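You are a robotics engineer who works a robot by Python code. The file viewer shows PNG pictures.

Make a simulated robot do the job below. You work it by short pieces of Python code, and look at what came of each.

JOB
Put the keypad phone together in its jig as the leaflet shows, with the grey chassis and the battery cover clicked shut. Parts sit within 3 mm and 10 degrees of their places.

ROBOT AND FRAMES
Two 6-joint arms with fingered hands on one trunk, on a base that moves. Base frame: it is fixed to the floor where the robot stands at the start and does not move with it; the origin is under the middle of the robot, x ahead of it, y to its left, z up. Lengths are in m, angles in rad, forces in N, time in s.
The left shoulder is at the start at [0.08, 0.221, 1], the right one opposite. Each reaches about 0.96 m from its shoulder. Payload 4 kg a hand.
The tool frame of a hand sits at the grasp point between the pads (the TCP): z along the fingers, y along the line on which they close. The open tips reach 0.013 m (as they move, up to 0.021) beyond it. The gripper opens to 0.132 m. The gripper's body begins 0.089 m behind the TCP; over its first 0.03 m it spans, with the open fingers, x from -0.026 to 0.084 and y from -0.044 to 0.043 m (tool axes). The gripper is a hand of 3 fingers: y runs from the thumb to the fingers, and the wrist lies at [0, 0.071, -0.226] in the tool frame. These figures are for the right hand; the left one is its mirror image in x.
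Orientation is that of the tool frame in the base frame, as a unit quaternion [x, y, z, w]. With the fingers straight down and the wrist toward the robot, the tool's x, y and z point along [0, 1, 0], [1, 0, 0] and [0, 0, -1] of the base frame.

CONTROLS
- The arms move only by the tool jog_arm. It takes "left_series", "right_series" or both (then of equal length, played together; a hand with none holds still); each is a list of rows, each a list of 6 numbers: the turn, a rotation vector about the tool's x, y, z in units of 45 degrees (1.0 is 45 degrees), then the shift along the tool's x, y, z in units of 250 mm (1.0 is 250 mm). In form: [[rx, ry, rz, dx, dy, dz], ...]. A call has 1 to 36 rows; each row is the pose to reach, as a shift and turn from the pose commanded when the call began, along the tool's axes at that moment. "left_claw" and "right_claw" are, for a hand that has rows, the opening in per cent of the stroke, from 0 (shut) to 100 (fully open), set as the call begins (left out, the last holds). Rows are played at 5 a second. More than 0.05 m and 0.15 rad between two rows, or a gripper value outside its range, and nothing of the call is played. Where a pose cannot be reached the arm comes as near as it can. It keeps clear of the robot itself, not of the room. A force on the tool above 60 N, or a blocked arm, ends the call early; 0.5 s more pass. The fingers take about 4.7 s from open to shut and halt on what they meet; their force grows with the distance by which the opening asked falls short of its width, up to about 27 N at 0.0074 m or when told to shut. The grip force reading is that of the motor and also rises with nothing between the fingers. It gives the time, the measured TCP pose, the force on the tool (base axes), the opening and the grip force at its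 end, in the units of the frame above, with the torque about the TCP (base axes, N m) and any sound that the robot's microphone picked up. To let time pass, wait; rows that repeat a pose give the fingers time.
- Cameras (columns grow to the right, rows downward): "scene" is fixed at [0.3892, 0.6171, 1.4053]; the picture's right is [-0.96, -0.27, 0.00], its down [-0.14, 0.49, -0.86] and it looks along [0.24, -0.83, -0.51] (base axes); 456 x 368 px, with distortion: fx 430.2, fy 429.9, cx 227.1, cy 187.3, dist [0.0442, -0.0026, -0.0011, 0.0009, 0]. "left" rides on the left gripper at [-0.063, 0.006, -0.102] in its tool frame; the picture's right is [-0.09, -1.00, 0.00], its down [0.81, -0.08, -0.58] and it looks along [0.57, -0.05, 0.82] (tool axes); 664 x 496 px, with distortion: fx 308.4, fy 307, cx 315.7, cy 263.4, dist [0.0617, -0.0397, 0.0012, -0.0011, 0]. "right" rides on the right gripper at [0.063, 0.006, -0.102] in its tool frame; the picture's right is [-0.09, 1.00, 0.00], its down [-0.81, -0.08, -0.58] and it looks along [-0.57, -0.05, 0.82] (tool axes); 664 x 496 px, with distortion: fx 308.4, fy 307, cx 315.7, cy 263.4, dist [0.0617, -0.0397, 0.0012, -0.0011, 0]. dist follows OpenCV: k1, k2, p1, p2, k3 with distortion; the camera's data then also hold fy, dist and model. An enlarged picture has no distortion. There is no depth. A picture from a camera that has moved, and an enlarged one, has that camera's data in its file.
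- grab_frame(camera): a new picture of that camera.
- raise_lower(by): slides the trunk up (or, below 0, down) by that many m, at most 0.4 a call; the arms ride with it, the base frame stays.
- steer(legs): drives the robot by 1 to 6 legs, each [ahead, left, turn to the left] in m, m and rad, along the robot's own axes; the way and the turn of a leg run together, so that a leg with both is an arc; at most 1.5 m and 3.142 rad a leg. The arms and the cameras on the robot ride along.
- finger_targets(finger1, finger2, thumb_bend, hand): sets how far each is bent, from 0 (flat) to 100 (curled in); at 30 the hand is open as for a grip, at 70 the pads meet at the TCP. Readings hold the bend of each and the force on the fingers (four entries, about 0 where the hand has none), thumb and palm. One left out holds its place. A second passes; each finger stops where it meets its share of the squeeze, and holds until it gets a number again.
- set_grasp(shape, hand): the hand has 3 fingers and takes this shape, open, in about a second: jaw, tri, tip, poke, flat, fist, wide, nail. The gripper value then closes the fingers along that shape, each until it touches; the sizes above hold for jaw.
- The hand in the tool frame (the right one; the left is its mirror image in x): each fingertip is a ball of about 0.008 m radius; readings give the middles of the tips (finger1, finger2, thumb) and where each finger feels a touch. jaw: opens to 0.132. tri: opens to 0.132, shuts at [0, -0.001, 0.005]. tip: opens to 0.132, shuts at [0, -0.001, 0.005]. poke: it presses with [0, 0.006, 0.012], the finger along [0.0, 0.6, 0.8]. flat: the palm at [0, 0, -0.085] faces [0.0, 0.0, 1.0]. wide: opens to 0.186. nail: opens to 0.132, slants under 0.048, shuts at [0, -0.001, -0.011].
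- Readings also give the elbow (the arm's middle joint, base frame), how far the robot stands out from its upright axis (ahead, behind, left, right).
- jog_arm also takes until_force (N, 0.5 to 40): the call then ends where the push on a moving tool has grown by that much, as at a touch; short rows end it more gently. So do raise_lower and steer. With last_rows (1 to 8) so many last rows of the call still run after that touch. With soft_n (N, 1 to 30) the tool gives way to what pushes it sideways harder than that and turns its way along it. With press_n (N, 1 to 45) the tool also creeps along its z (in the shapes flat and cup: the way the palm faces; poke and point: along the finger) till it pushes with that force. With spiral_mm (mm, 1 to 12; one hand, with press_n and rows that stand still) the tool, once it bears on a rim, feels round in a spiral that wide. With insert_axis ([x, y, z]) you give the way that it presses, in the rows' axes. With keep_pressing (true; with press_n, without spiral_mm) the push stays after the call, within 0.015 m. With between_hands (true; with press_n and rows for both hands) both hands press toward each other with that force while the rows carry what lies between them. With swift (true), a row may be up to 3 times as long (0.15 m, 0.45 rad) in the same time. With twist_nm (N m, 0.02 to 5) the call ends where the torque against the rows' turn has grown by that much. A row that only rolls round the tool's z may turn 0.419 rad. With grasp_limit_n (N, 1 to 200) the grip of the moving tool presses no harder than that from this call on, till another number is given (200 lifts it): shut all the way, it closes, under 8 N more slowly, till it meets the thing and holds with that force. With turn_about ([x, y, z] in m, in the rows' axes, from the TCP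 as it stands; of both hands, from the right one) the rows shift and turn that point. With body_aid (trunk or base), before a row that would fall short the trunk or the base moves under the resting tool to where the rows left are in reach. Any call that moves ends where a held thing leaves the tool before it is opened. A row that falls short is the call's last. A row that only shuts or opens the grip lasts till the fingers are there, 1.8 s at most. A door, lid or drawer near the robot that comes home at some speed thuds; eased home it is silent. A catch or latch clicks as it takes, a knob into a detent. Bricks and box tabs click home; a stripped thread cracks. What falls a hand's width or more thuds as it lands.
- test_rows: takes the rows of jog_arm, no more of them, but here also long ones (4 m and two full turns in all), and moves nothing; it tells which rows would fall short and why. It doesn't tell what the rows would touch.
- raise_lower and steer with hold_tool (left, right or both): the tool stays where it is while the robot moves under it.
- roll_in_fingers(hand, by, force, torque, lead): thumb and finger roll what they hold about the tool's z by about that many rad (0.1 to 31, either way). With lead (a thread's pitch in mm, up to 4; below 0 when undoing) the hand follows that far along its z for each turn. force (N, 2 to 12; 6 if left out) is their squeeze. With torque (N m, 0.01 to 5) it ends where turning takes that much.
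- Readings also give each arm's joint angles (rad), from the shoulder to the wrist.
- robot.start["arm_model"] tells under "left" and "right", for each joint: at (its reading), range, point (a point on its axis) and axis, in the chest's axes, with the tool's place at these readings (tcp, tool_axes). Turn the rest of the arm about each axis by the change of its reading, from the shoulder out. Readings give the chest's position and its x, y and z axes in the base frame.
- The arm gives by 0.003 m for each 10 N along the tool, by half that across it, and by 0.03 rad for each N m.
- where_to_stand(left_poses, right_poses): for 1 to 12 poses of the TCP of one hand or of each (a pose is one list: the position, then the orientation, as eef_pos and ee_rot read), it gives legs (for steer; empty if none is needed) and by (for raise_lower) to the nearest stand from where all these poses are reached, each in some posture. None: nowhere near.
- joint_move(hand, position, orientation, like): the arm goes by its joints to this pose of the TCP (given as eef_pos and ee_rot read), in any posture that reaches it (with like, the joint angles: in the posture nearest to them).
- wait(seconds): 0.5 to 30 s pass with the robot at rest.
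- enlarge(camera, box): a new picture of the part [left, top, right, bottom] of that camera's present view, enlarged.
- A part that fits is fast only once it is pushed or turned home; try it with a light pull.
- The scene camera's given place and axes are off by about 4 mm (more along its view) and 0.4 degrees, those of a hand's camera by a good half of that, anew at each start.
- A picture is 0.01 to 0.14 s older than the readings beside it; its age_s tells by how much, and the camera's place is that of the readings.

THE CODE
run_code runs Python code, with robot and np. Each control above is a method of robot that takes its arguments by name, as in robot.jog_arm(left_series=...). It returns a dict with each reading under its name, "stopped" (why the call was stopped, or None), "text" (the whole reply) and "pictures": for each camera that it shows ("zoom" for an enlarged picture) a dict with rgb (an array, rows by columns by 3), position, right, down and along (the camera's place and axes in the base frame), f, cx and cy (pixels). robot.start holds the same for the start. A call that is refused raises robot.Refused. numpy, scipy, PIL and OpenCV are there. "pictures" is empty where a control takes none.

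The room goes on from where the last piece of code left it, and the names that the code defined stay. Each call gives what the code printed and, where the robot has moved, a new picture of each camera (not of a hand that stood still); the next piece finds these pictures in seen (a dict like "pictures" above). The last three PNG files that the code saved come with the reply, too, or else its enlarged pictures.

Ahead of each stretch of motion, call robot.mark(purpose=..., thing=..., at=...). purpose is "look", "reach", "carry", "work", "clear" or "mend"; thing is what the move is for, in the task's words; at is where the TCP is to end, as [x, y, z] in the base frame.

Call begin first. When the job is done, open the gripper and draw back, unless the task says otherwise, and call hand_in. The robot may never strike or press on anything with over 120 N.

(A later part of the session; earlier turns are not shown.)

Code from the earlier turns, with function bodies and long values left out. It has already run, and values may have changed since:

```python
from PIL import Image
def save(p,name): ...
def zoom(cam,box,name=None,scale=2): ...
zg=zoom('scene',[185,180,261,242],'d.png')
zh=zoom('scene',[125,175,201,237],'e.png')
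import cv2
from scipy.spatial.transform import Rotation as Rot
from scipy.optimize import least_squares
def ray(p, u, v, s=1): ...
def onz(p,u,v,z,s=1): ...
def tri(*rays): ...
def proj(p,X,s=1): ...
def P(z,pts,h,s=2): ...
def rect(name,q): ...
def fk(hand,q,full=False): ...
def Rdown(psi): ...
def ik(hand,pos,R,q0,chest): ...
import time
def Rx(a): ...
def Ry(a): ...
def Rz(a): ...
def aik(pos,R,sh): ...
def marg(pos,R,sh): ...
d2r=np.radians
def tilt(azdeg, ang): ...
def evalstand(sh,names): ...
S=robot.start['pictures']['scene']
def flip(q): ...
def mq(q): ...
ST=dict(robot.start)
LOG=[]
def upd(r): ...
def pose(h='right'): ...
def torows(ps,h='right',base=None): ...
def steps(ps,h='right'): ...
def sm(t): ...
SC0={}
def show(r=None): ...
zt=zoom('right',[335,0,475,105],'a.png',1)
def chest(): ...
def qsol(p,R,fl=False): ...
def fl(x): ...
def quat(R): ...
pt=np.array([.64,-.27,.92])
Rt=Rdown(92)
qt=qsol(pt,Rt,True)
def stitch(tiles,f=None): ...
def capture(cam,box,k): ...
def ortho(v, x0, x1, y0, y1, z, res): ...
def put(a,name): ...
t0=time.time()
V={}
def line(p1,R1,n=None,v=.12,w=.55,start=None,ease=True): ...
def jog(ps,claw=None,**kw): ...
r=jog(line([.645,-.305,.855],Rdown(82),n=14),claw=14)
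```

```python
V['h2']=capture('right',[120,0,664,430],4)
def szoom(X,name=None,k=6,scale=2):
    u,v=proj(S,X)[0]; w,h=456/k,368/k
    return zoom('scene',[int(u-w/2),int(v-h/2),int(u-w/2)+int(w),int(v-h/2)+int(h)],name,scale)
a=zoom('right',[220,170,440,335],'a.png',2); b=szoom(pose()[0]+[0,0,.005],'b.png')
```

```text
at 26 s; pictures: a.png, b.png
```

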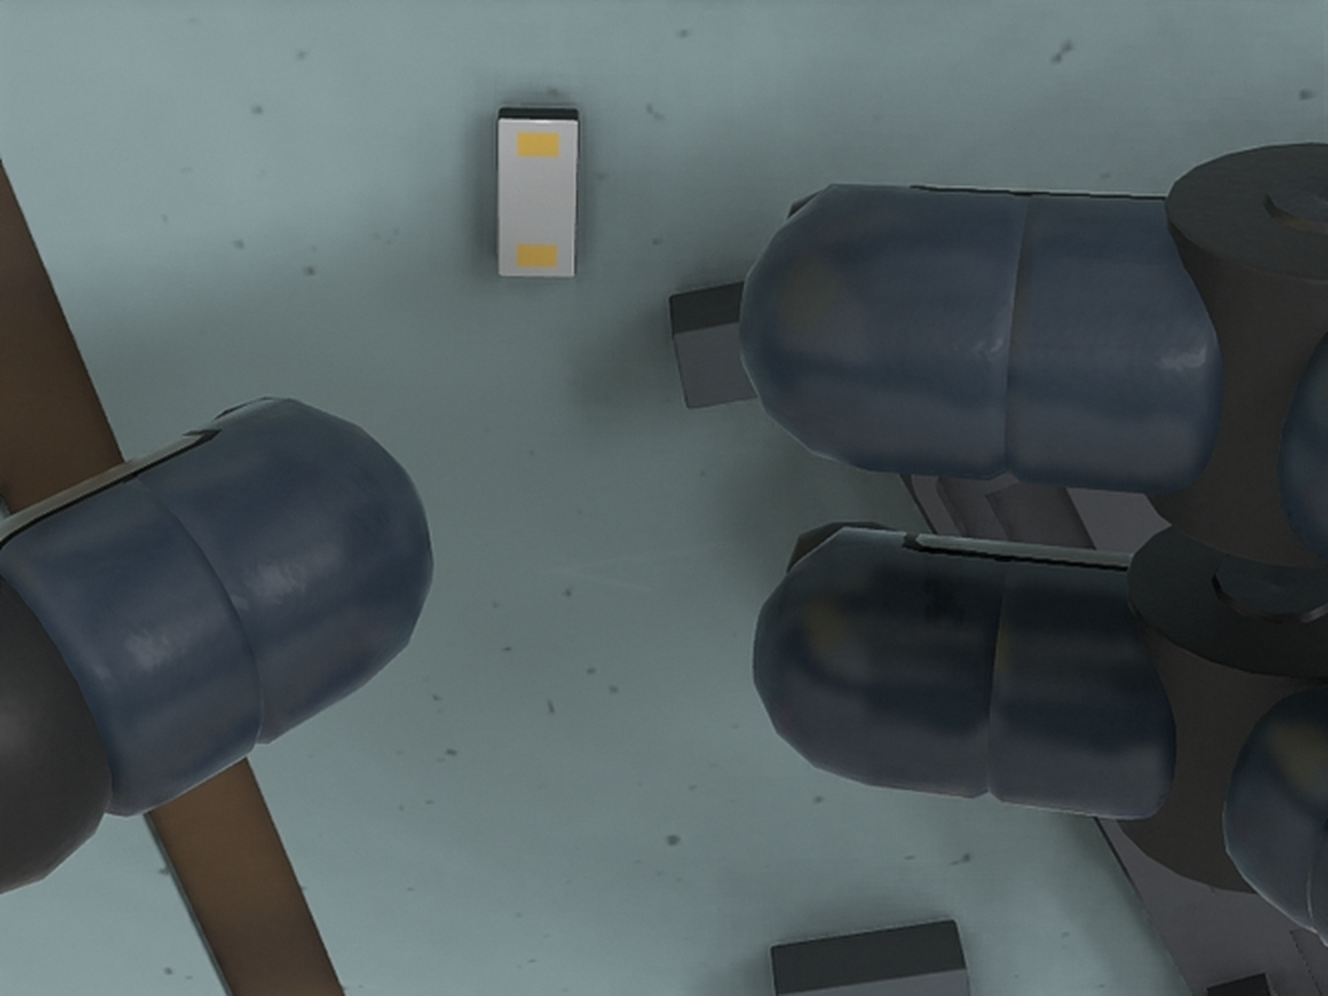

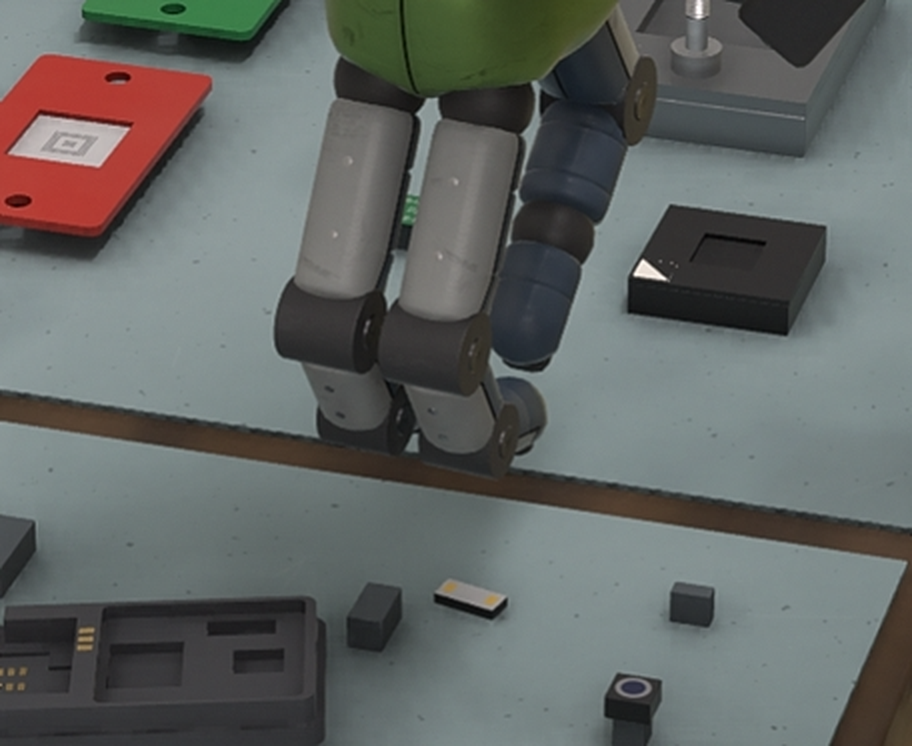

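```python
n1=zoom('right',[330,185,400,237],'a.png',1); n2=zoom('right',[330,245,400,297],'b.png',1); n3=szoom(pose()[0]+[0,-.005,.008],'c.png',k=14)
```

```text
at 26 s; pictures: a.png, b.png, c.png
```

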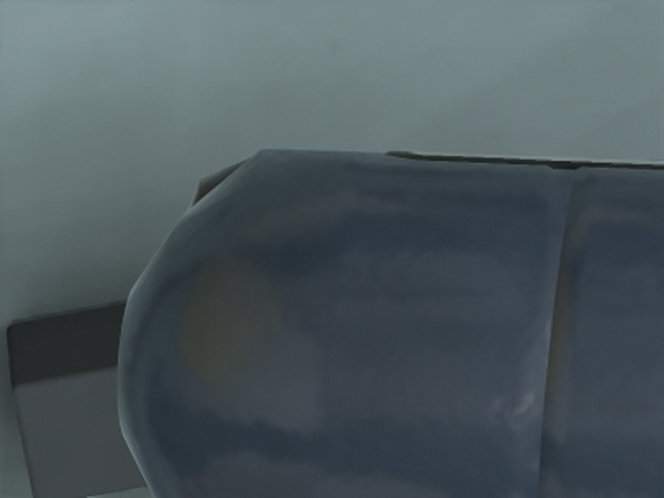

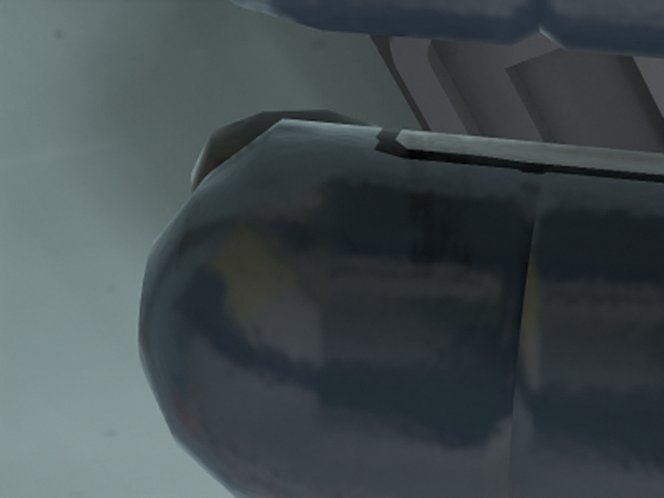

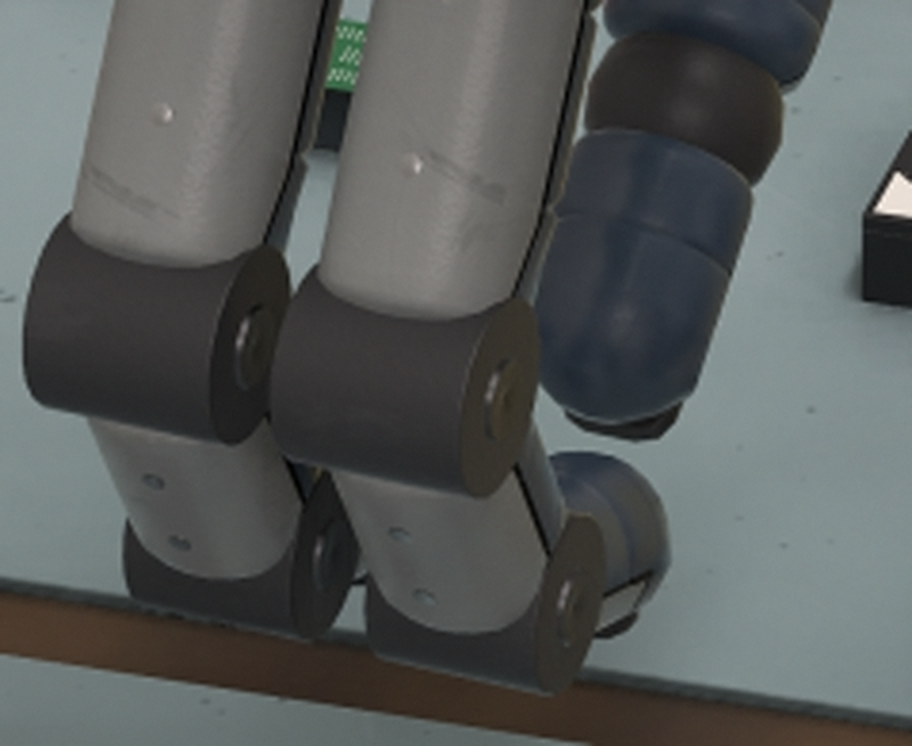

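```python
n4=zoom('left',[470,222,550,282],'d.png',1); n5=zoom('left',[70,160,150,220],'e.png',1)
```

```text
at 26 s; pictures: d.png, e.png
```

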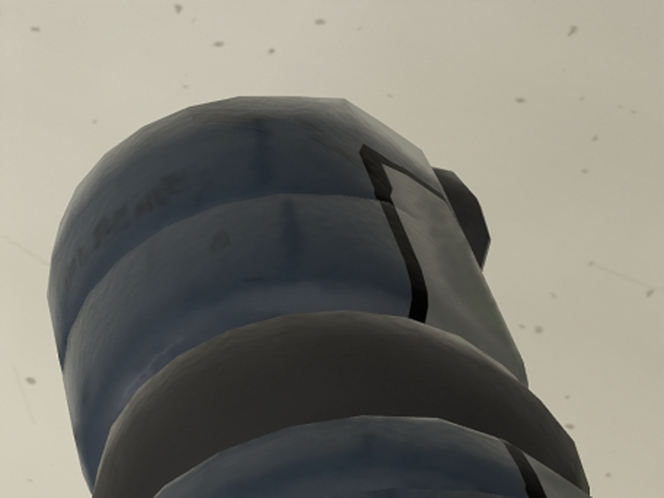

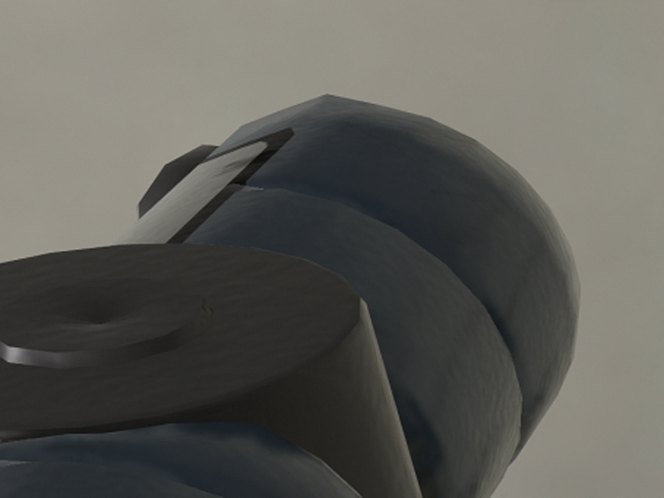

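```python
from scipy import ndimage as ndi
from scipy.spatial import cKDTree
ZT=0.803
def axes(v): return np.stack([v['right'],v['down'],v['along']],1)
def onrm(M): U,_,W=np.linalg.svd(M); return U@W
def specks(v,res=.00015,thr=.035):
    x0,x1,y0,y1=.56,.87,-.355,.1
    o=ortho(v,x0,x1,y0,y1,ZT,res).astype(np.float32)
    b=cv2.GaussianBlur(o,(0,0),4); s=b.sum(2)+1e-6
    c1=(b[...,1]-b[...,0])/s; c2=(b[...,2]-b[...,1])/s
    m=(c1>.018)&(c1<.075)&(abs(c2)<.022)&(s>200)
    m=cv2.erode(m.astype('uint8'),np.ones((25,25),'uint8'))>0
    g=np.log(o.sum(2)+10); d=cv2.GaussianBlur(g,(0,0),8)-cv2.GaussianBlur(g,(0,0),2)
    mx=(d==ndi.maximum_filter(d,11))&(d>thr)&m
    out=[]
    for i,j in zip(*np.nonzero(mx)):
        if i<6 or j<6 or i>=d.shape[0]-6 or j>=d.shape[1]-6: continue
        w=np.clip(d[i-5:i+6,j-5:j+6]-d[i,j]*.4,0,None); ci,cj=ndi.center_of_mass(w)
        out.append([x1-(i-5+ci)*res,y1-(j-5+cj)*res,ZT])
    out=np.array(out).reshape(-1,3); c=(out-v['position'])@axes(v)
    v['sp']=c[:,:2]/c[:,2:]
    return out
def back(v,n,z=None,pos=None,A=None):
    pos=v['position'] if pos is None else pos; A=axes(v) if A is None else A; z=ZT if z is None else z
    d=np.c_[n,np.ones(len(n))]@A.T
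    return pos+d*((z-pos[2])/d[:,2])[:,None]
def match(a,b,rad=.012,tol=.0005):
    ta=cKDTree(b); prs=np.array([(i,j) for i,l in enumerate(ta.query_ball_point(a,rad)) for j in l])
    dv=b[prs[:,1]]-a[prs[:,0]]
    f=np.c_[dv/.0006,a[prs[:,0]]/.05]; cnt=np.array([len(l) for l in cKDTree(f).query_ball_point(f,1)])
    best=None
    for k in np.argsort(-cnt)[:12]:
        sel=prs[np.linalg.norm(f-f[k],axis=1)<1.2]; aa=a+(b[sel[:,1]]-a[sel[:,0]]).mean(0)
        for it,(rr,tt) in enumerate(((.06,.0008),(.09,.0008),(.13,.0008),(.2,.0008),(1,.0008),(1,tol),(1,tol))):
            d,j=ta.query(aa); ok=(d<tt)&(np.linalg.norm(a-a[prs[k,0]],axis=1)<rr)
            if ok.sum()<5: break
            if it<2 or ok.sum()<14:
                M=np.linalg.lstsq(np.c_[a[ok],np.ones(ok.sum())],b[j[ok]],rcond=None)[0]; aa=np.c_[a,np.ones(len(a))]@M
            else:
                H,_=cv2.findHomography(a[ok]*1e3,b[j[ok]]*1e3,cv2.RANSAC,.5); aa=cv2.perspectiveTransform((a*1e3)[None],H)[0]/1e3
        d,j=ta.query(aa); ok=d<tol
        if best is None or ok.sum()>len(best[0]): best=(np.nonzero(ok)[0],j[ok],d[ok],aa)
    return best
for k in V: print(k,len(specks(V[k],thr=.02 if k[0]=='s' else .035)))
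A={k:back(V[k],V[k]['sp'])[:,:2] for k in V}
for a,b in (('h2','h1'),('s0','h1'),('s0','h2')):
    i,j,d,_=match(A[a],A[b]); print(a,b,len(i),d.mean(),(A[b][j]-A[a][i]).mean(0),(A[b][j]-A[a][i]).std(0))
for k in ('h1','h2'):
    p,R=V[k]['tcp']; print(R.T@(V[k]['raw']['position']-p),(R.T@axes(V[k]['raw'])).T.ravel())
```

```text
s0 491
h1 334
h2 195
h2 h1 141 3.3348118995580974e-05 [0.0019 0.0002] [0.0007 0.0003]
s0 h1 211 7.43962869187836e-05 [ 0.0053 -0.0029] [0.0004 0.0007]
s0 h2 115 7.627538204809814e-05 [ 0.0032 -0.0032] [0.0006 0.0008]
[ 0.0644  0.0049 -0.1017] [-0.0914  0.9959 -0.003  -0.8149 -0.0765 -0.5746 -0.5724 -0.0501  0.8184]
[ 0.065   0.0058 -0.1002] [-0.0926  0.9957 -0.0022 -0.8143 -0.077  -0.5753 -0.5729 -0.0514  0.818 ]
at 26 s; pictures: none, as the robot has not moved
```

```python
def setpose(v,pos,A): v['position']=np.array(pos); v['right'],v['down'],v['along']=A[:,0].copy(),A[:,1].copy(),A[:,2].copy()
def wts(v,pts):
    d=np.linalg.norm(pts-v['position'],axis=1); h=v['position'][2]-ZT
    return 1/np.hypot(d*d/h/v['f']*.15,.00002)
NM=[0]
def mappts():
    acc=np.zeros((NM[0],2)); w=np.zeros(NM[0]); c=np.zeros(NM[0])
    for v in V.values():
        if 'id' not in v: continue
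        p=back(v,v['sp']); ww=wts(v,p)**2
        np.add.at(acc,v['id'],p[:,:2]*ww[:,None]); np.add.at(w,v['id'],ww); np.add.at(c,v['id'],1)
    return acc/np.maximum(w,1e-9)[:,None],c
def register(v,add=True,rad=.008):
    M,c=mappts(); a=back(v,v['sp'])[:,:2]
    i,j,d,aa=match(a,M,rad=rad)
    for it in range(2):
        p0,A0=v['position'].copy(),onrm(axes(v)); w=wts(v,back(v,v['sp'][i]))
        f=lambda x:((back(v,v['sp'][i],pos=p0+x[:3],A=Rot.from_rotvec(x[3:]).as_matrix()@A0)[:,:2]-M[j])*w[:,None]).ravel()
        s=least_squares(f,np.zeros(6),x_scale=1e-3); s=least_squares(f,s.x,loss='soft_l1',x_scale=1e-3)
        setpose(v,p0+s.x[:3],Rot.from_rotvec(s.x[3:]).as_matrix()@A0)
        d,jj=cKDTree(M).query(back(v,v['sp'])[:,:2]); i=np.nonzero(d<.0004)[0]; j=jj[i]
    if add:
        ids=np.full(len(a),-1); ids[i]=j; n=(ids<0).sum(); ids[ids<0]=NM[0]+np.arange(n); NM[0]+=n; v['id']=ids
    return len(i),len(a),round(float(np.median(d[i]))*1e3,3)
def bundle(keys=None,ref='h1'):
    ks=[k for k in (keys or V) if 'id' in V[k]]; P0={k:(V[k]['position'].copy(),onrm(axes(V[k]))) for k in ks}
    cnt=np.bincount(np.concatenate([V[k]['id'] for k in ks]),minlength=NM[0])
    sel={k:cnt[V[k]['id']]>1 for k in ks}; ids=np.concatenate([V[k]['id'][sel[k]] for k in ks])
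    w=np.concatenate([wts(V[k],back(V[k],V[k]['sp'][sel[k]])) for k in ks]); W=np.bincount(ids,w*w,NM[0])+1e-9
    def un(x,n,k): return P0[k][0]+x[6*n:6*n+3],Rot.from_rotvec(x[6*n+3:6*n+6]).as_matrix()@P0[k][1]
    def f(x):
        p=np.concatenate([back(V[k],V[k]['sp'][sel[k]],pos=un(x,n,k)[0],A=un(x,n,k)[1])[:,:2] for n,k in enumerate(ks)])
        m=np.stack([np.bincount(ids,p[:,a]*w*w,NM[0])/W for a in (0,1)],1); n=ks.index(ref)
        return np.r_[((p-m[ids])*w[:,None]).ravel(),np.repeat(x[[6*n,6*n+1,6*n+2,6*n+5]]*1e6,3)]
    s=least_squares(f,np.zeros(6*len(ks)),loss='soft_l1',x_scale=1e-3,max_nfev=30)
    for n,k in enumerate(ks): setpose(V[k],*un(s.x,n,k))
    return np.median(abs(s.fun))
setpose(V['h1'],V['h1']['position'],onrm(axes(V['h1'])))
V['h1']['id']=np.arange(len(V['h1']['sp'])); NM[0]=len(V['h1']['sp'])
zt2=dict(zt); zt2['cam']='right'; zt2['raw']={k:np.array(zt[k]) for k in('position','right','down','along')}; zt2['tcp']=(np.array([.5304,-.2578,1.5653]),Rot.from_quat([l for l in LOG if l['clock']==16.8][0]['right_ee_rot']).as_matrix()); specks(zt2,thr=.02); V['h0']=zt2
for k in ('h2','s0','h0'): print(k,register(V[k],rad=.014))
print(bundle())
for k,v in V.items():
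    Ar=onrm(axes(v['raw'])); print(k,(v['position']-v['raw']['position'])*1e3,np.degrees(Rot.from_matrix(axes(v)@Ar.T).as_rotvec()))
```

```text
h2 (139, 195, 0.025)
s0 (202, 491, 0.117)
h0 (195, 352, 0.057)
0.18189209545962293
s0 [ 4.0743 -4.0289 -1.4904] [ 0.0021 -0.2088 -0.0634]
h1 [ 0.  0. -0.] [-0.1832  0.0113  0.    ]
h2 [ 1.1302 -0.0513  1.272 ] [-0.2076  0.0445  0.0237]
h0 [-2.4382 -3.2168 -4.7901] [ 0.0314  0.1683 -0.0192]
at 26 s; pictures: none, as the robot has not moved
```

```python
def crop(v,X,half,name=None,out=800,marks=None):
    c=proj(v,X)[0]; hp=half*v['f']/((np.array(X)-v['position'])@v['along']); k=out/(2*hp)
    M=np.array([[k,0,out/2-k*c[0]],[0,k,out/2-k*c[1]]])
    w={a:v[a] for a in('position','right','down','along')}; w.update(f=v['f']*k,cx=k*v['cx']+M[0,2],cy=k*v['cy']+M[1,2],rgb=cv2.warpAffine(np.asarray(v['rgb']).astype('uint8'),M,(out,out),flags=cv2.INTER_CUBIC))
    if name: put(w['rgb'],name)
    return w
tips1=np.array([[0.012,0.074,0.0046],[-0.012,0.074,0.0046],[0,-0.075,0.0042]]); tips2=np.array(ST['right_fingertips'])
ims=[];TC={}
for k,tp in (('h1',tips1),('h2',tips2)):
    p,R=V[k]['tcp']; row=[]
    for n,t in enumerate(tp):
        c=crop(V[k],p+R@t,.013,out=440); TC[k,n]=c; im=c['rgb'].copy(); cv2.drawMarker(im,(220,220),(255,0,0)); row.append(im)
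    ims.append(np.hstack(row))
put(np.vstack(ims),'a.png')
```

```text
at 26 s; pictures: a.png
```

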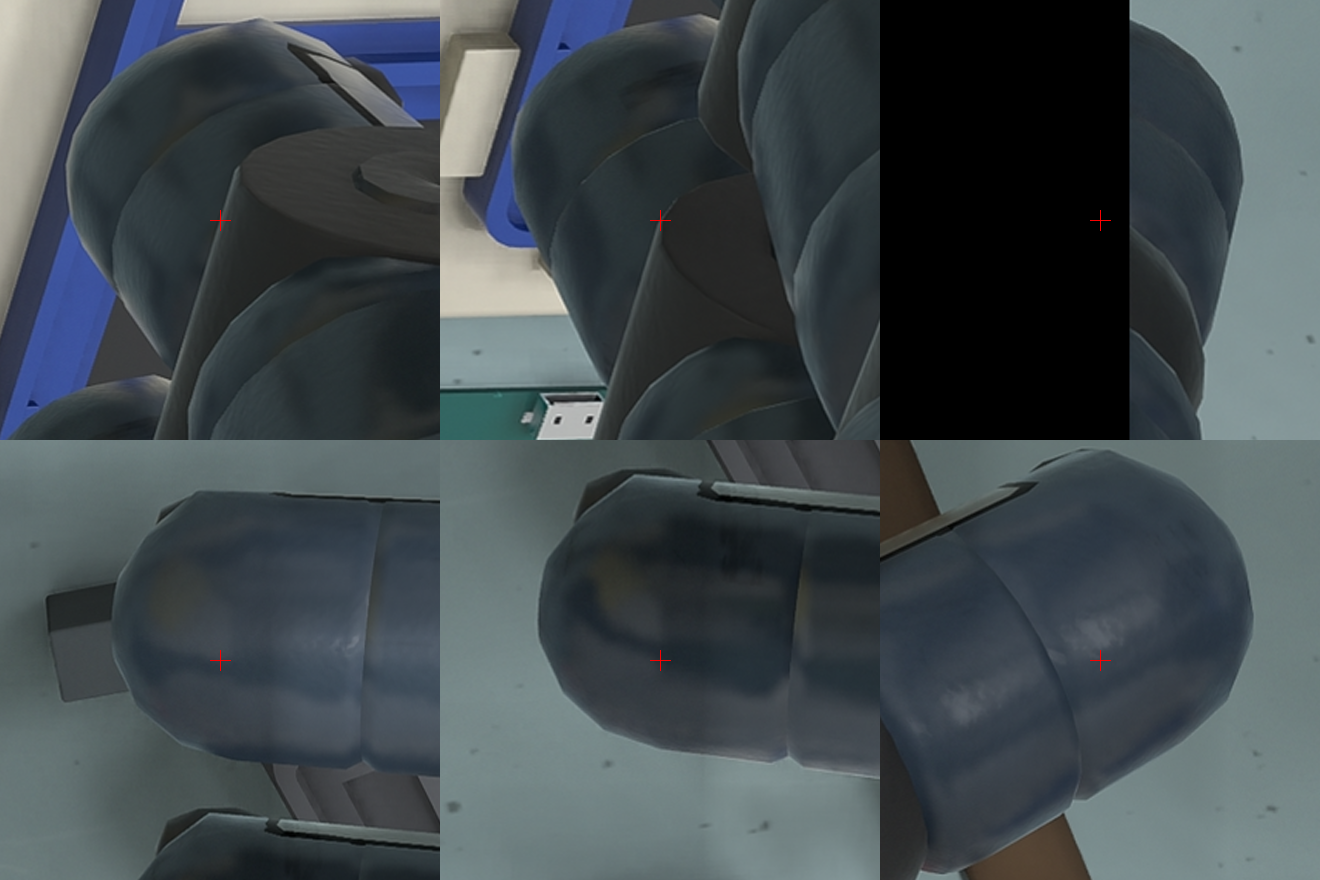

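```python
OUT={('h1',0):[(259,19),(192,30),(135,57),(91,101),(67,163),(71,222)],
('h1',1):[(698,14),(630,26),(576,54),(536,95),(515,152),(519,215)],
('h1',2):[(1140,24),(1179,44),(1212,78),(1236,128),(1243,180)],
('h2',0):[(197,492),(137,554),(117,589),(112,622),(114,655),(128,689),(153,722),(212,756)],
('h2',1):[(636,475),(580,517),(548,563),(538,612),(544,660),(560,693),(604,730),(660,749)],
('h2',2):[(1103,450),(1148,463),(1195,492),(1228,530),(1248,572),(1253,616),(1245,662),(1228,700)]}
RTC=Rot.from_matrix([V[k]['tcp'][1].T@axes(V[k]) for k in('h1','h2')]).mean().as_matrix()   # camera axes in tool
rays=[]
for (k,n),pts in OUT.items():
    c=TC[k,n]
    for u,v in pts:
        u-=440*n; v-=440*(k=='h2'); d=np.array([(u-c['cx'])/c['f'],(v-c['cy'])/c['f'],1]); rays.append((k,n,RTC@d/np.linalg.norm(d)))
tp2=np.array([[.012,.0167,-.0108],[-.012,.0167,-.0108],[0,-.018,-.0115]])
def f(x): return [np.linalg.norm(np.cross((tips1 if k=='h1' else tp2)[n]-x[:3],d))-(x[4] if n==2 else x[3]) for k,n,d in rays]
s=least_squares(f,[.063,.006,-.102,.008,.0085],x_scale=1e-3); print(s.x*1e3,np.std(s.fun)*1e3,np.round(s.fun*1e3,2))
PTC=s.x[:3].copy()
def tool(v): R=axes(v)@RTC.T; return v['position']-R@PTC,R
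for k in('h1','h2'): print(k,tool(V[k])[0],V[k]['tcp'][0])
def grid(vs,c,half,z,name,px=440,poly=None,step=.005):
    ims=[]
    for v in vs:
        v=V[v] if isinstance(v,str) else v
        res=2*half/px; o=np.ascontiguousarray(ortho(v,c[0]-half,c[0]+half,c[1]-half,c[1]+half,z,res))
        if poly is not None:
            for pl in poly:
                q=np.array([[(c[1]+half-p[1])/res,(c[0]+half-p[0])/res] for p in pl]); cv2.polylines(o,[np.round(q*16).astype(np.int32)],True,(255,0,0),1,cv2.LINE_AA,4)
        ims.append(o)
    put(np.hstack(ims),name)
    return lambda u,v:np.array([c[0]+half-v*res,c[1]+half-(u%px)*res,z])
g=grid(['h2','h1','s0'],[.652,-.305],.022,ZT+.0025,'a.png')
g2=grid(['h0','h1','s0'],[.702,-.128],.022,ZT+.018,'b.png')
```

```text
[  61.3292    4.5659 -102.9567    8.1048    8.2158] 0.33376330454194897 [-0.13 -0.1   0.1   0.23  0.29  0.46  0.66  0.31  0.13  0.06 -0.    0.24  0.4   0.2  -0.19 -0.52 -0.46 -0.42 -0.86 -0.49 -0.36 -0.15 -0.07  0.1   0.39  0.3
 -0.26 -0.2  -0.17 -0.01  0.08 -0.07 -0.06  0.71  0.17 -0.24 -0.38 -0.26 -0.12  0.16  0.55]
h1 [ 0.6379 -0.2686  0.9179] [ 0.641  -0.2689  0.9192]
h2 [ 0.6415 -0.3052  0.854 ] [ 0.6438 -0.3068  0.8555]
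at 26 s; pictures: a.png, b.png
```

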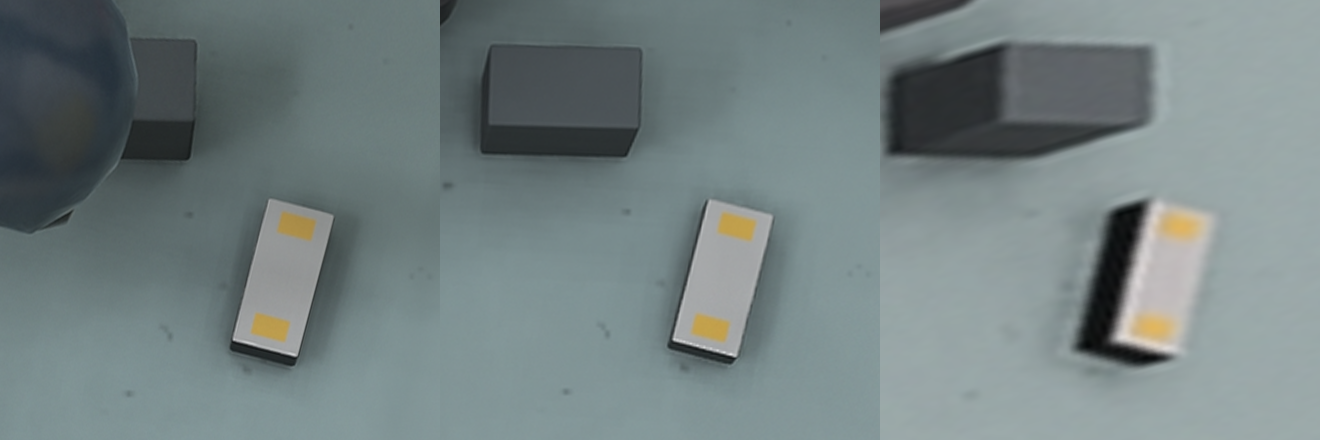

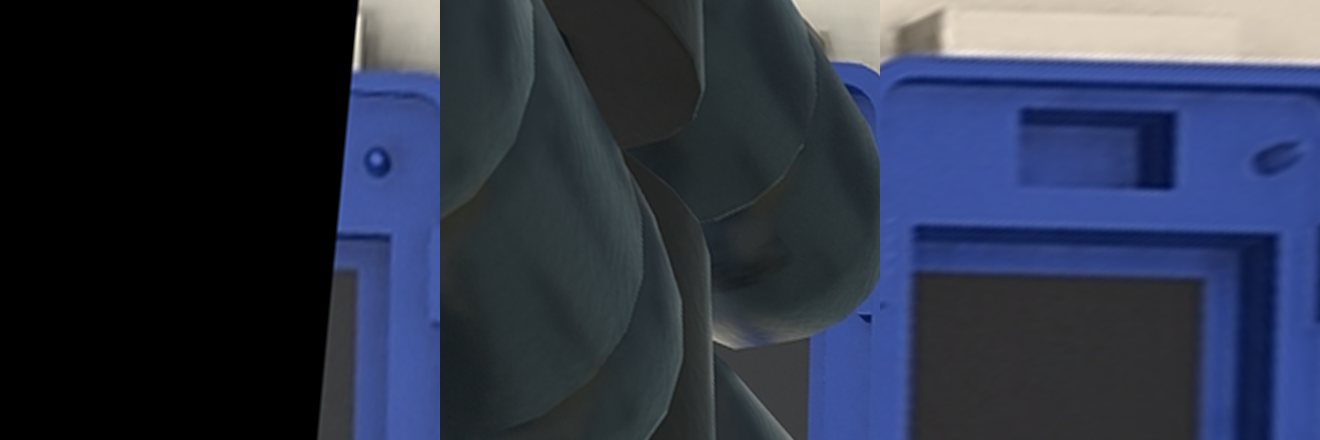

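```python
g=grid(['h2','h1','s0'],[.826,-.304],.033,ZT+.0025,'a.png')
g2=grid(['h1','s0'],[.655,-.124],.066,ZT+.018,'b.png',px=660)
```

```text
at 26 s; pictures: a.png, b.png
```

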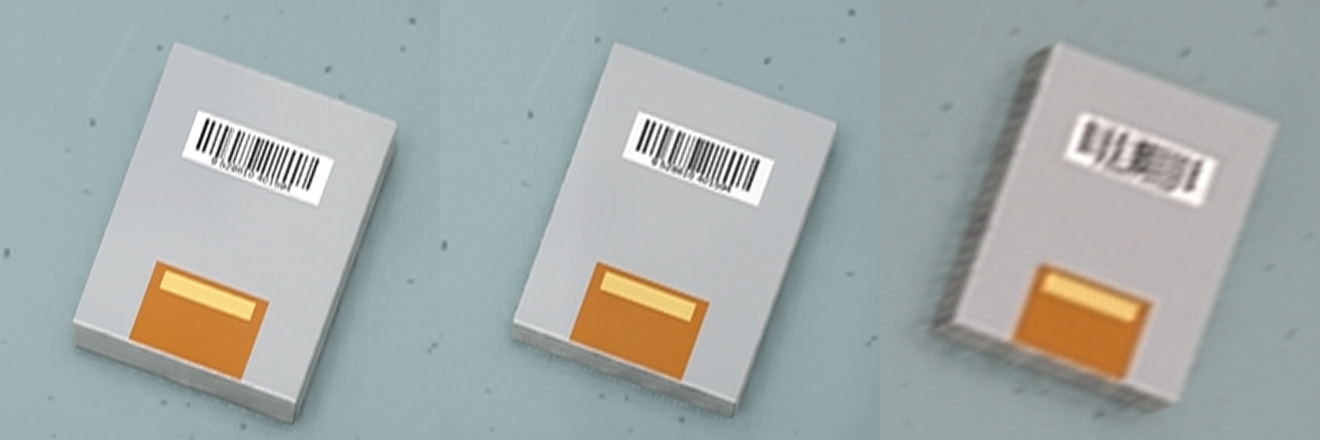

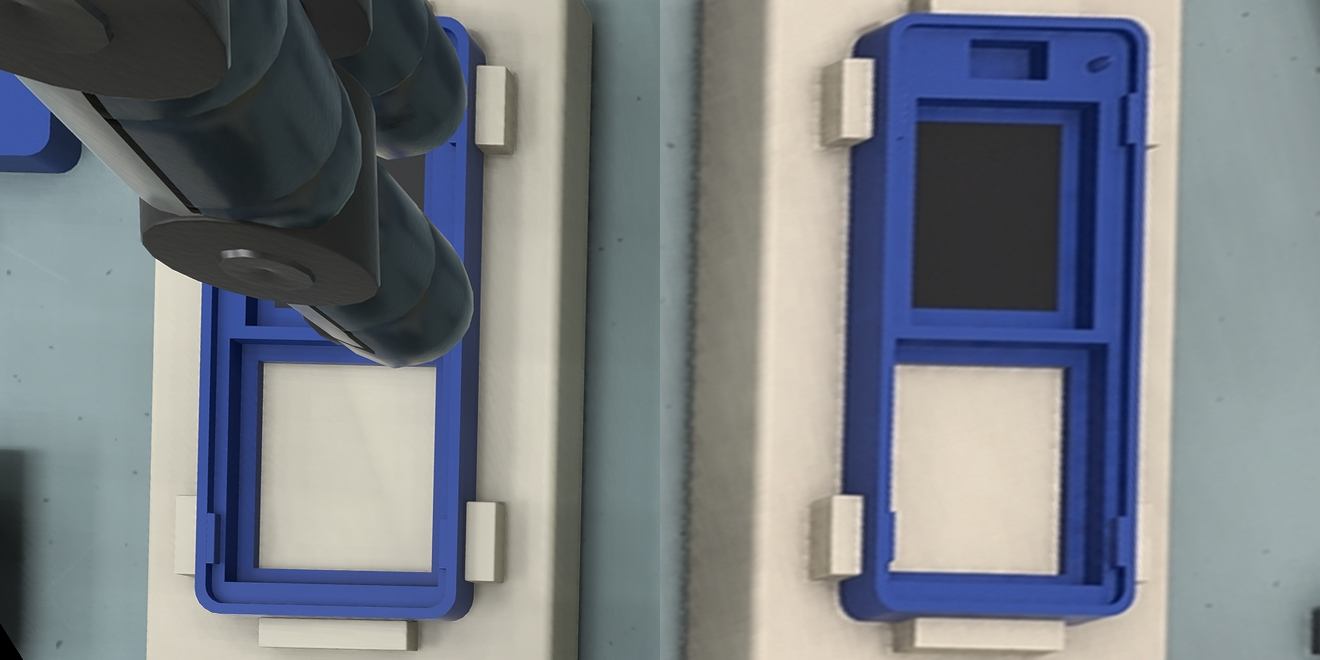

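```python
CUR=list(tool(V['h2'])); OFFS=[tool(V[k])[0]-V[k]['tcp'][0] for k in('h1','h2')]
def moff(): return np.mean(OFFS,0)
def mark(purpose,thing,at): robot.mark(purpose=purpose,thing=thing,at=fl(np.round(np.array(at)-moff(),4)))
def psi_of(R): return np.degrees(np.arctan2(R[1,1],R[0,1]))
def go(ps,claw=None,quiet=False,**kw):
    if claw is not None: kw['right_claw']=float(claw)
    r=upd(robot.jog_arm(right_series=torows(ps,base=CUR),**kw))
    if not quiet: show(r)
    if r['stopped'] or 'press_n' in kw or 'soft_n' in kw: CUR[:]=[pose()[0]+moff(),ps[-1][1] if Rot.from_matrix(pose()[1].T@ps[-1][1]).magnitude()<.02 else pose()[1]]
    else: CUR[:]=[np.array(ps[-1][0],float),ps[-1][1]]
    return r
def ln(p,R=None,n=None,**k): return line(p,R,n,start=CUR,**k)
def arc(p1,R1,zmid,n,a=.2,b=.2,yaw=None,start=None):
    # rise first, cross, sink last; yaw (deg) forces the way round
    p0,R0=start or CUR; p1=np.array(p1,float); out=[]
    if yaw is None: yaw=(psi_of(R1)-psi_of(R0)+180)%360-180
    rest=Rot.from_matrix((Rz(d2r(yaw))@R0).T@R1).as_rotvec()
    for i in range(1,n+1):
        t=i/n; s=sm((t-a*.6)/(1-a*.6-b*.6)); p=p0+(p1-p0)*s
        p[2]=p0[2]+(zmid-p0[2])*sm(t/max(2*a,1e-3))+(p1[2]-zmid)*sm((t-1+2*b)/max(2*b,1e-3))
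        out.append((p,Rz(d2r(yaw)*s)@R0@Rot.from_rotvec(rest*s).as_matrix()))
    out[-1]=(p1,R1)
    return out
def check(ps,f=None):
    f=ST['right_joint angles'][5]>0 if f is None else f
    pr=[CUR]+ps; qs=[qsol(p,R,f) for p,R in ps]
    print('step %.3f %.3f'%(max(np.linalg.norm(a[0]-b[0]) for a,b in zip(pr,pr[1:])),max(Rot.from_matrix(a[1].T@b[1]).magnitude() for a,b in zip(pr,pr[1:]))),'margins',[None if q is None else round(float(mq(q)),2) for q in qs[::max(1,len(qs)//8)]+qs[-1:]],qs[-1])
    t=robot.test_rows(right_series=torows(ps,base=CUR))['text']; print(t.split('\nright fingertips')[0]); return t.startswith('every row is in reach')
def locate(name,box=(60,0,620,400),k=4,add=True):
    v=capture('right',list(box),k)
    p,R=pose(); p=p+moff(); setpose(v,p+R@PTC,R@RTC); specks(v); info=register(v,add=add,rad=.005); V[name]=v
    p,R=tool(v); print(name,info,'tool',p,'psi %.2f'%psi_of(R),'z',R[:,2],'vs aim mm',np.round((p-CUR[0])*1e3,2),'vs reading',np.round((p-v['tcp'][0])*1e3,1))
    v['aim']=(CUR[0].copy(),CUR[1].copy()); v['tips']=np.array(ST['right_fingertips']); OFFS.append(p-v['tcp'][0]); CUR[:]=[p,R]; return v
def sview(X,half=None):
    if half is None: v=dict(szoom(np.array(X)-[.004,-.003,0]))
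    else:
        u,w=proj(S,np.array(X)-[.004,-.003,0])[0]; v=capture('scene',[int(u-half),int(w-half*.7),int(u+half),int(w+half*.7)],6)
    setpose(v,V['s0']['position'],axes(V['s0'])); return v
LCD=np.array([.8257,-.3063,ZT]); 
ps=arc(LCD+[0,0,.018],Rdown(159.6),.856,20,a=0,b=.25)
if check(ps):
    mark('reach','display',LCD); r=go(ps,claw=36); v=locate('h3'); crop(sview(CUR[0]),CUR[0]+[0,0,.005],.055,'a.png',1000)
```

```text
step 0.016 0.119 margins [0.27, 0.34, 0.42, 0.4, 0.36, 0.27, 0.16, 0.07, 0.04, 0.04, 0.05] [0.0001 0.1592 0.     1.2548 2.8166 0.7777 0.513 ]
every row is in reach
t 30.5 stop None pos [ 0.8277 -0.3066  0.8233] psi 159.2 z [-0.0039  0.0022 -1.    ] F [0.0, 0.3, -0.2] w 0.0481 gf 0.1 [0.0, 0.0, 0.1, 0.0, 0.0, 0.1]
   q [0.003, 0.162, 0.0, 1.264, 2.822, 0.787, 0.51] chest [0.2526, -0.06, 1.5001] tips [[0.0124, 0.0317, -0.0104], [-0.0125, 0.0324, -0.0101], [-0.0005, -0.0333, -0.0116]]
h3 (71, 87, 0.019) tool [ 0.8235 -0.3061  0.8217] psi 159.22 z [-0.0008  0.0018 -1.    ] vs aim mm [-2.2   0.24  0.7 ] vs reading [-4.2  0.5 -1.6]
at 30 s; pictures: scene, right, a.png
```

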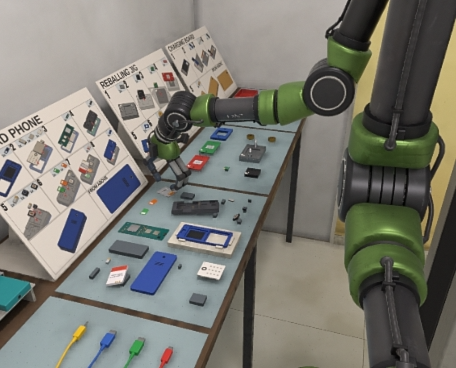

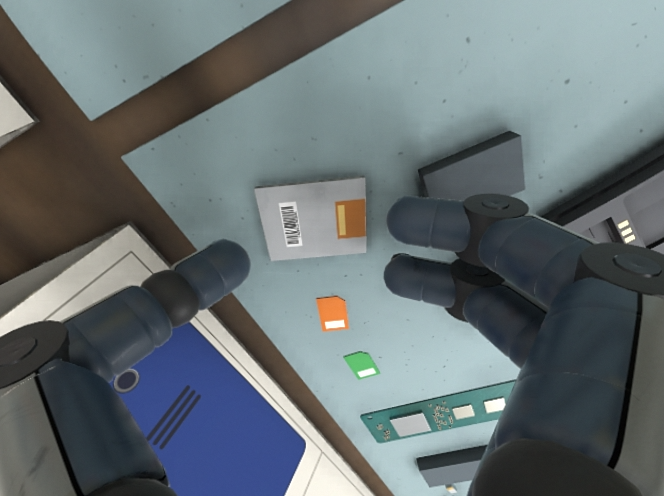

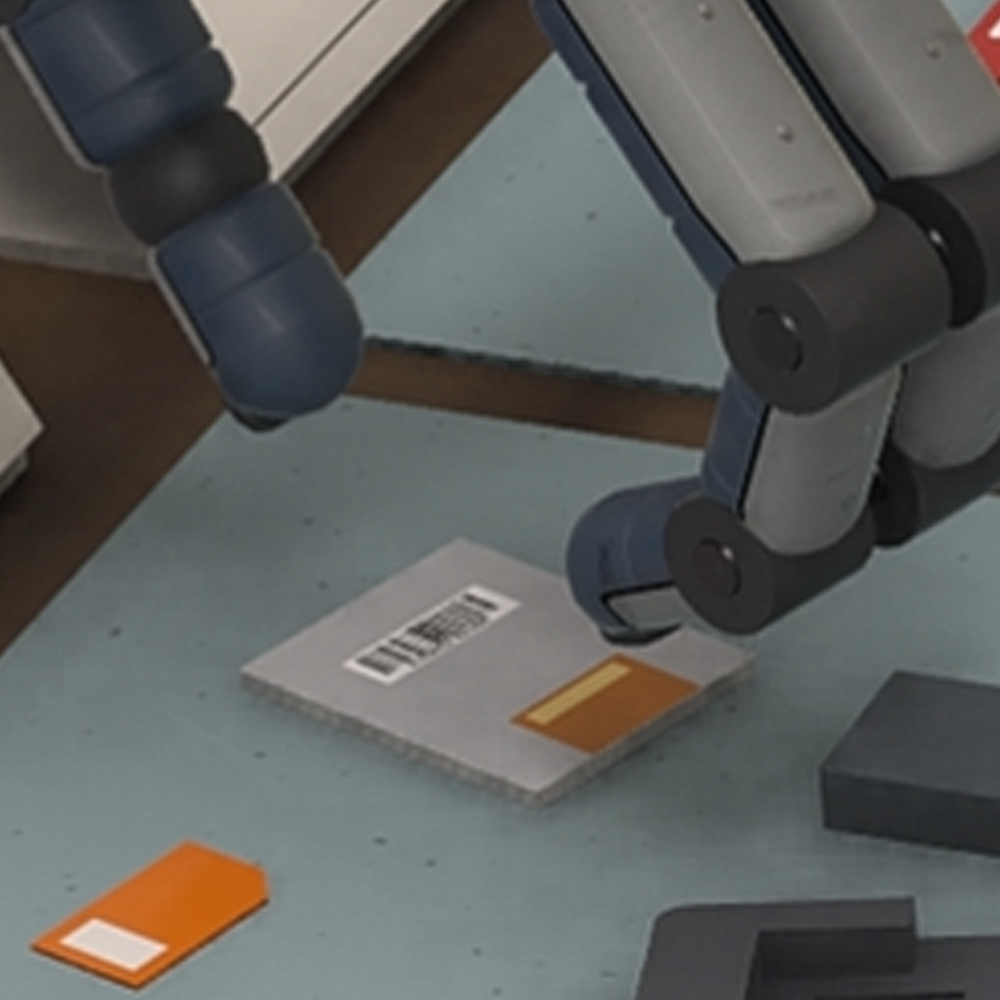

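```python
print(bundle()); CUR[:]=tool(V['h3']); print(CUR[0])
sv=sview(CUR[0]); c=crop(sv,CUR[0]+[0,0,.005],.055,None,1000)
def intool(ry,base=None):
    p,R=base or CUR; return R.T@(ry[0]-p),R.T@ry[1]
def atx(ry,x,ax=0): o,d=intool(ry); return (o+d*(x-o[ax])/d[ax])*1e3
raw=dict(seen['right']); setpose(raw,V['h3']['position'],axes(V['h3']))
for x in (.020,.022):
    print('DIP',atx(ray(raw,497,206),x),atx(ray(c,716,568),-x)); print('PIP',atx(ray(raw,634,264),x+.001),atx(ray(c,773,338),-x-.001))
print('f2 nail low',atx(ray(c,630,643),-.012),'nail tip',atx(ray(c,598,632),-.012),'DIP low',atx(ray(c,740,634),-.02))
print('thumb centre',atx(ray(c,287,340),0),'nail',atx(ray(c,265,431),0),atx(ray(c,288,418),0),'joint',atx(ray(c,188,178),0))
blk=np.array([onz(V['h3'],*proj(V['h3'],onz(raw,u,w,ZT+.01))[0],ZT+.01) for u,w in((421,170),(521,137),(525,190))]); print(blk, (blk-LCD)@Rdown(159.6)*1e3)
crop(sv,CUR[0]+CUR[1]@[-.012,.038,-.008],.02,'a.png',800)
g=grid(['h3','h2'],[.838,-.222],.044,ZT+.0008,'b.png',px=660)
```

```text
0.1854740013044697
[ 0.8235 -0.306   0.8217]
DIP [ 20.      51.2735 -22.5364] [-20.      51.9602 -23.6409]
PIP [ 21.      62.4489 -53.3886] [-21.      63.5391 -55.541 ]
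DIP [ 22.      49.0132 -26.4281] [-22.      53.9301 -25.26  ]
PIP [ 23.      59.5784 -55.8468] [-23.      65.4782 -57.0695]
f2 nail low [-12.      30.3649  -3.0805] nail tip [-12.      25.6491  -2.8105] DIP low [-20.      54.7652 -16.5524]
thumb centre [  0.     -31.3817 -14.8387] nail [  0.     -36.3521  -1.5663] [  0.     -32.4296  -4.544 ] joint [  0.     -44.7435 -31.0106]
[[ 0.7795 -0.3119  0.813 ]
 [ 0.7466 -0.308   0.813 ]
 [ 0.7471 -0.2872  0.813 ]] [[ 21.2994  41.3334 -10.    ]
 [ 29.1649  73.5692 -10.    ]
 [  9.5518  80.3423 -10.    ]]
at 30 s; pictures: a.png, b.png
```

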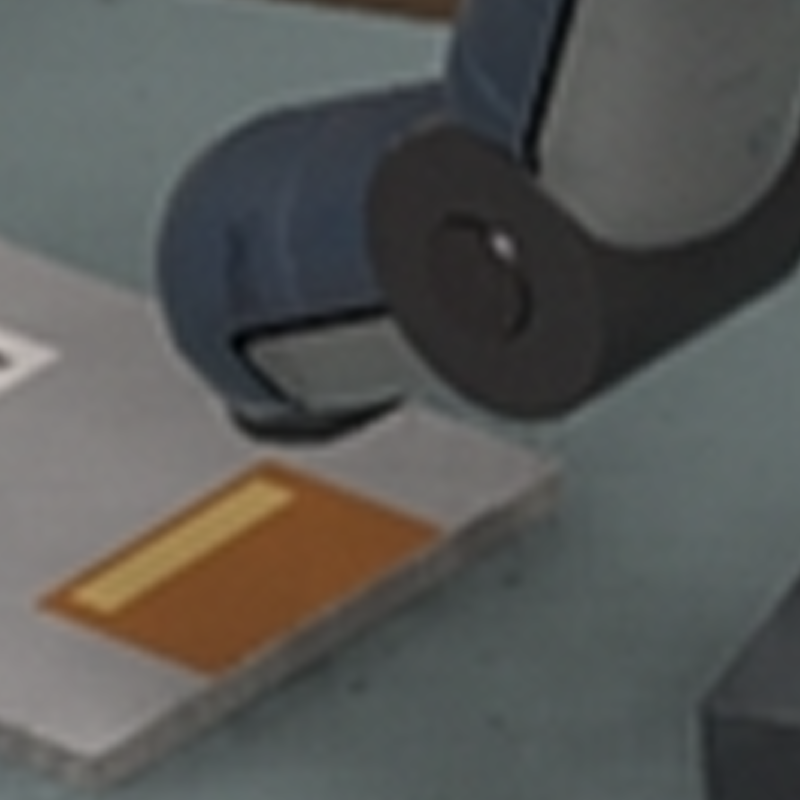

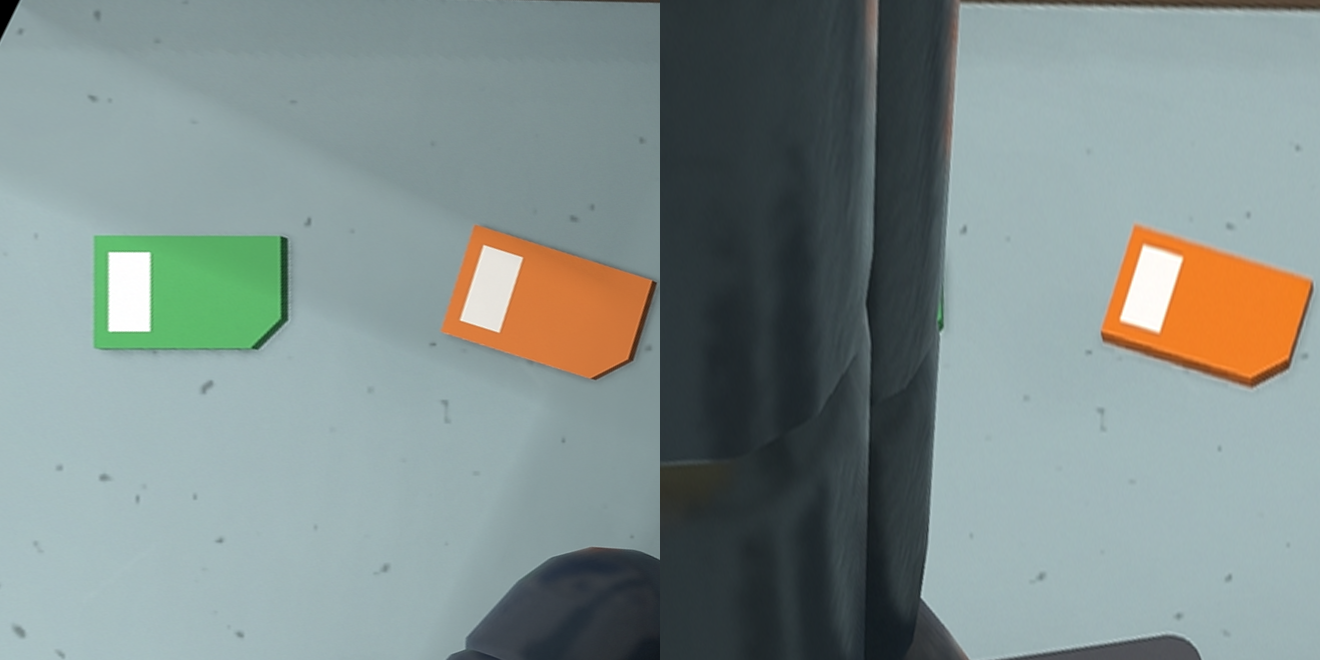

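```python
g=grid(['h3','h1','s0'],[.765,-.298],.022,ZT+.010,'a.png'); g2=grid(['h3'],[.826,-.304],.033,ZT+.0025,'b.png',px=880)
```

```text
at 30 s; pictures: a.png, b.png
```

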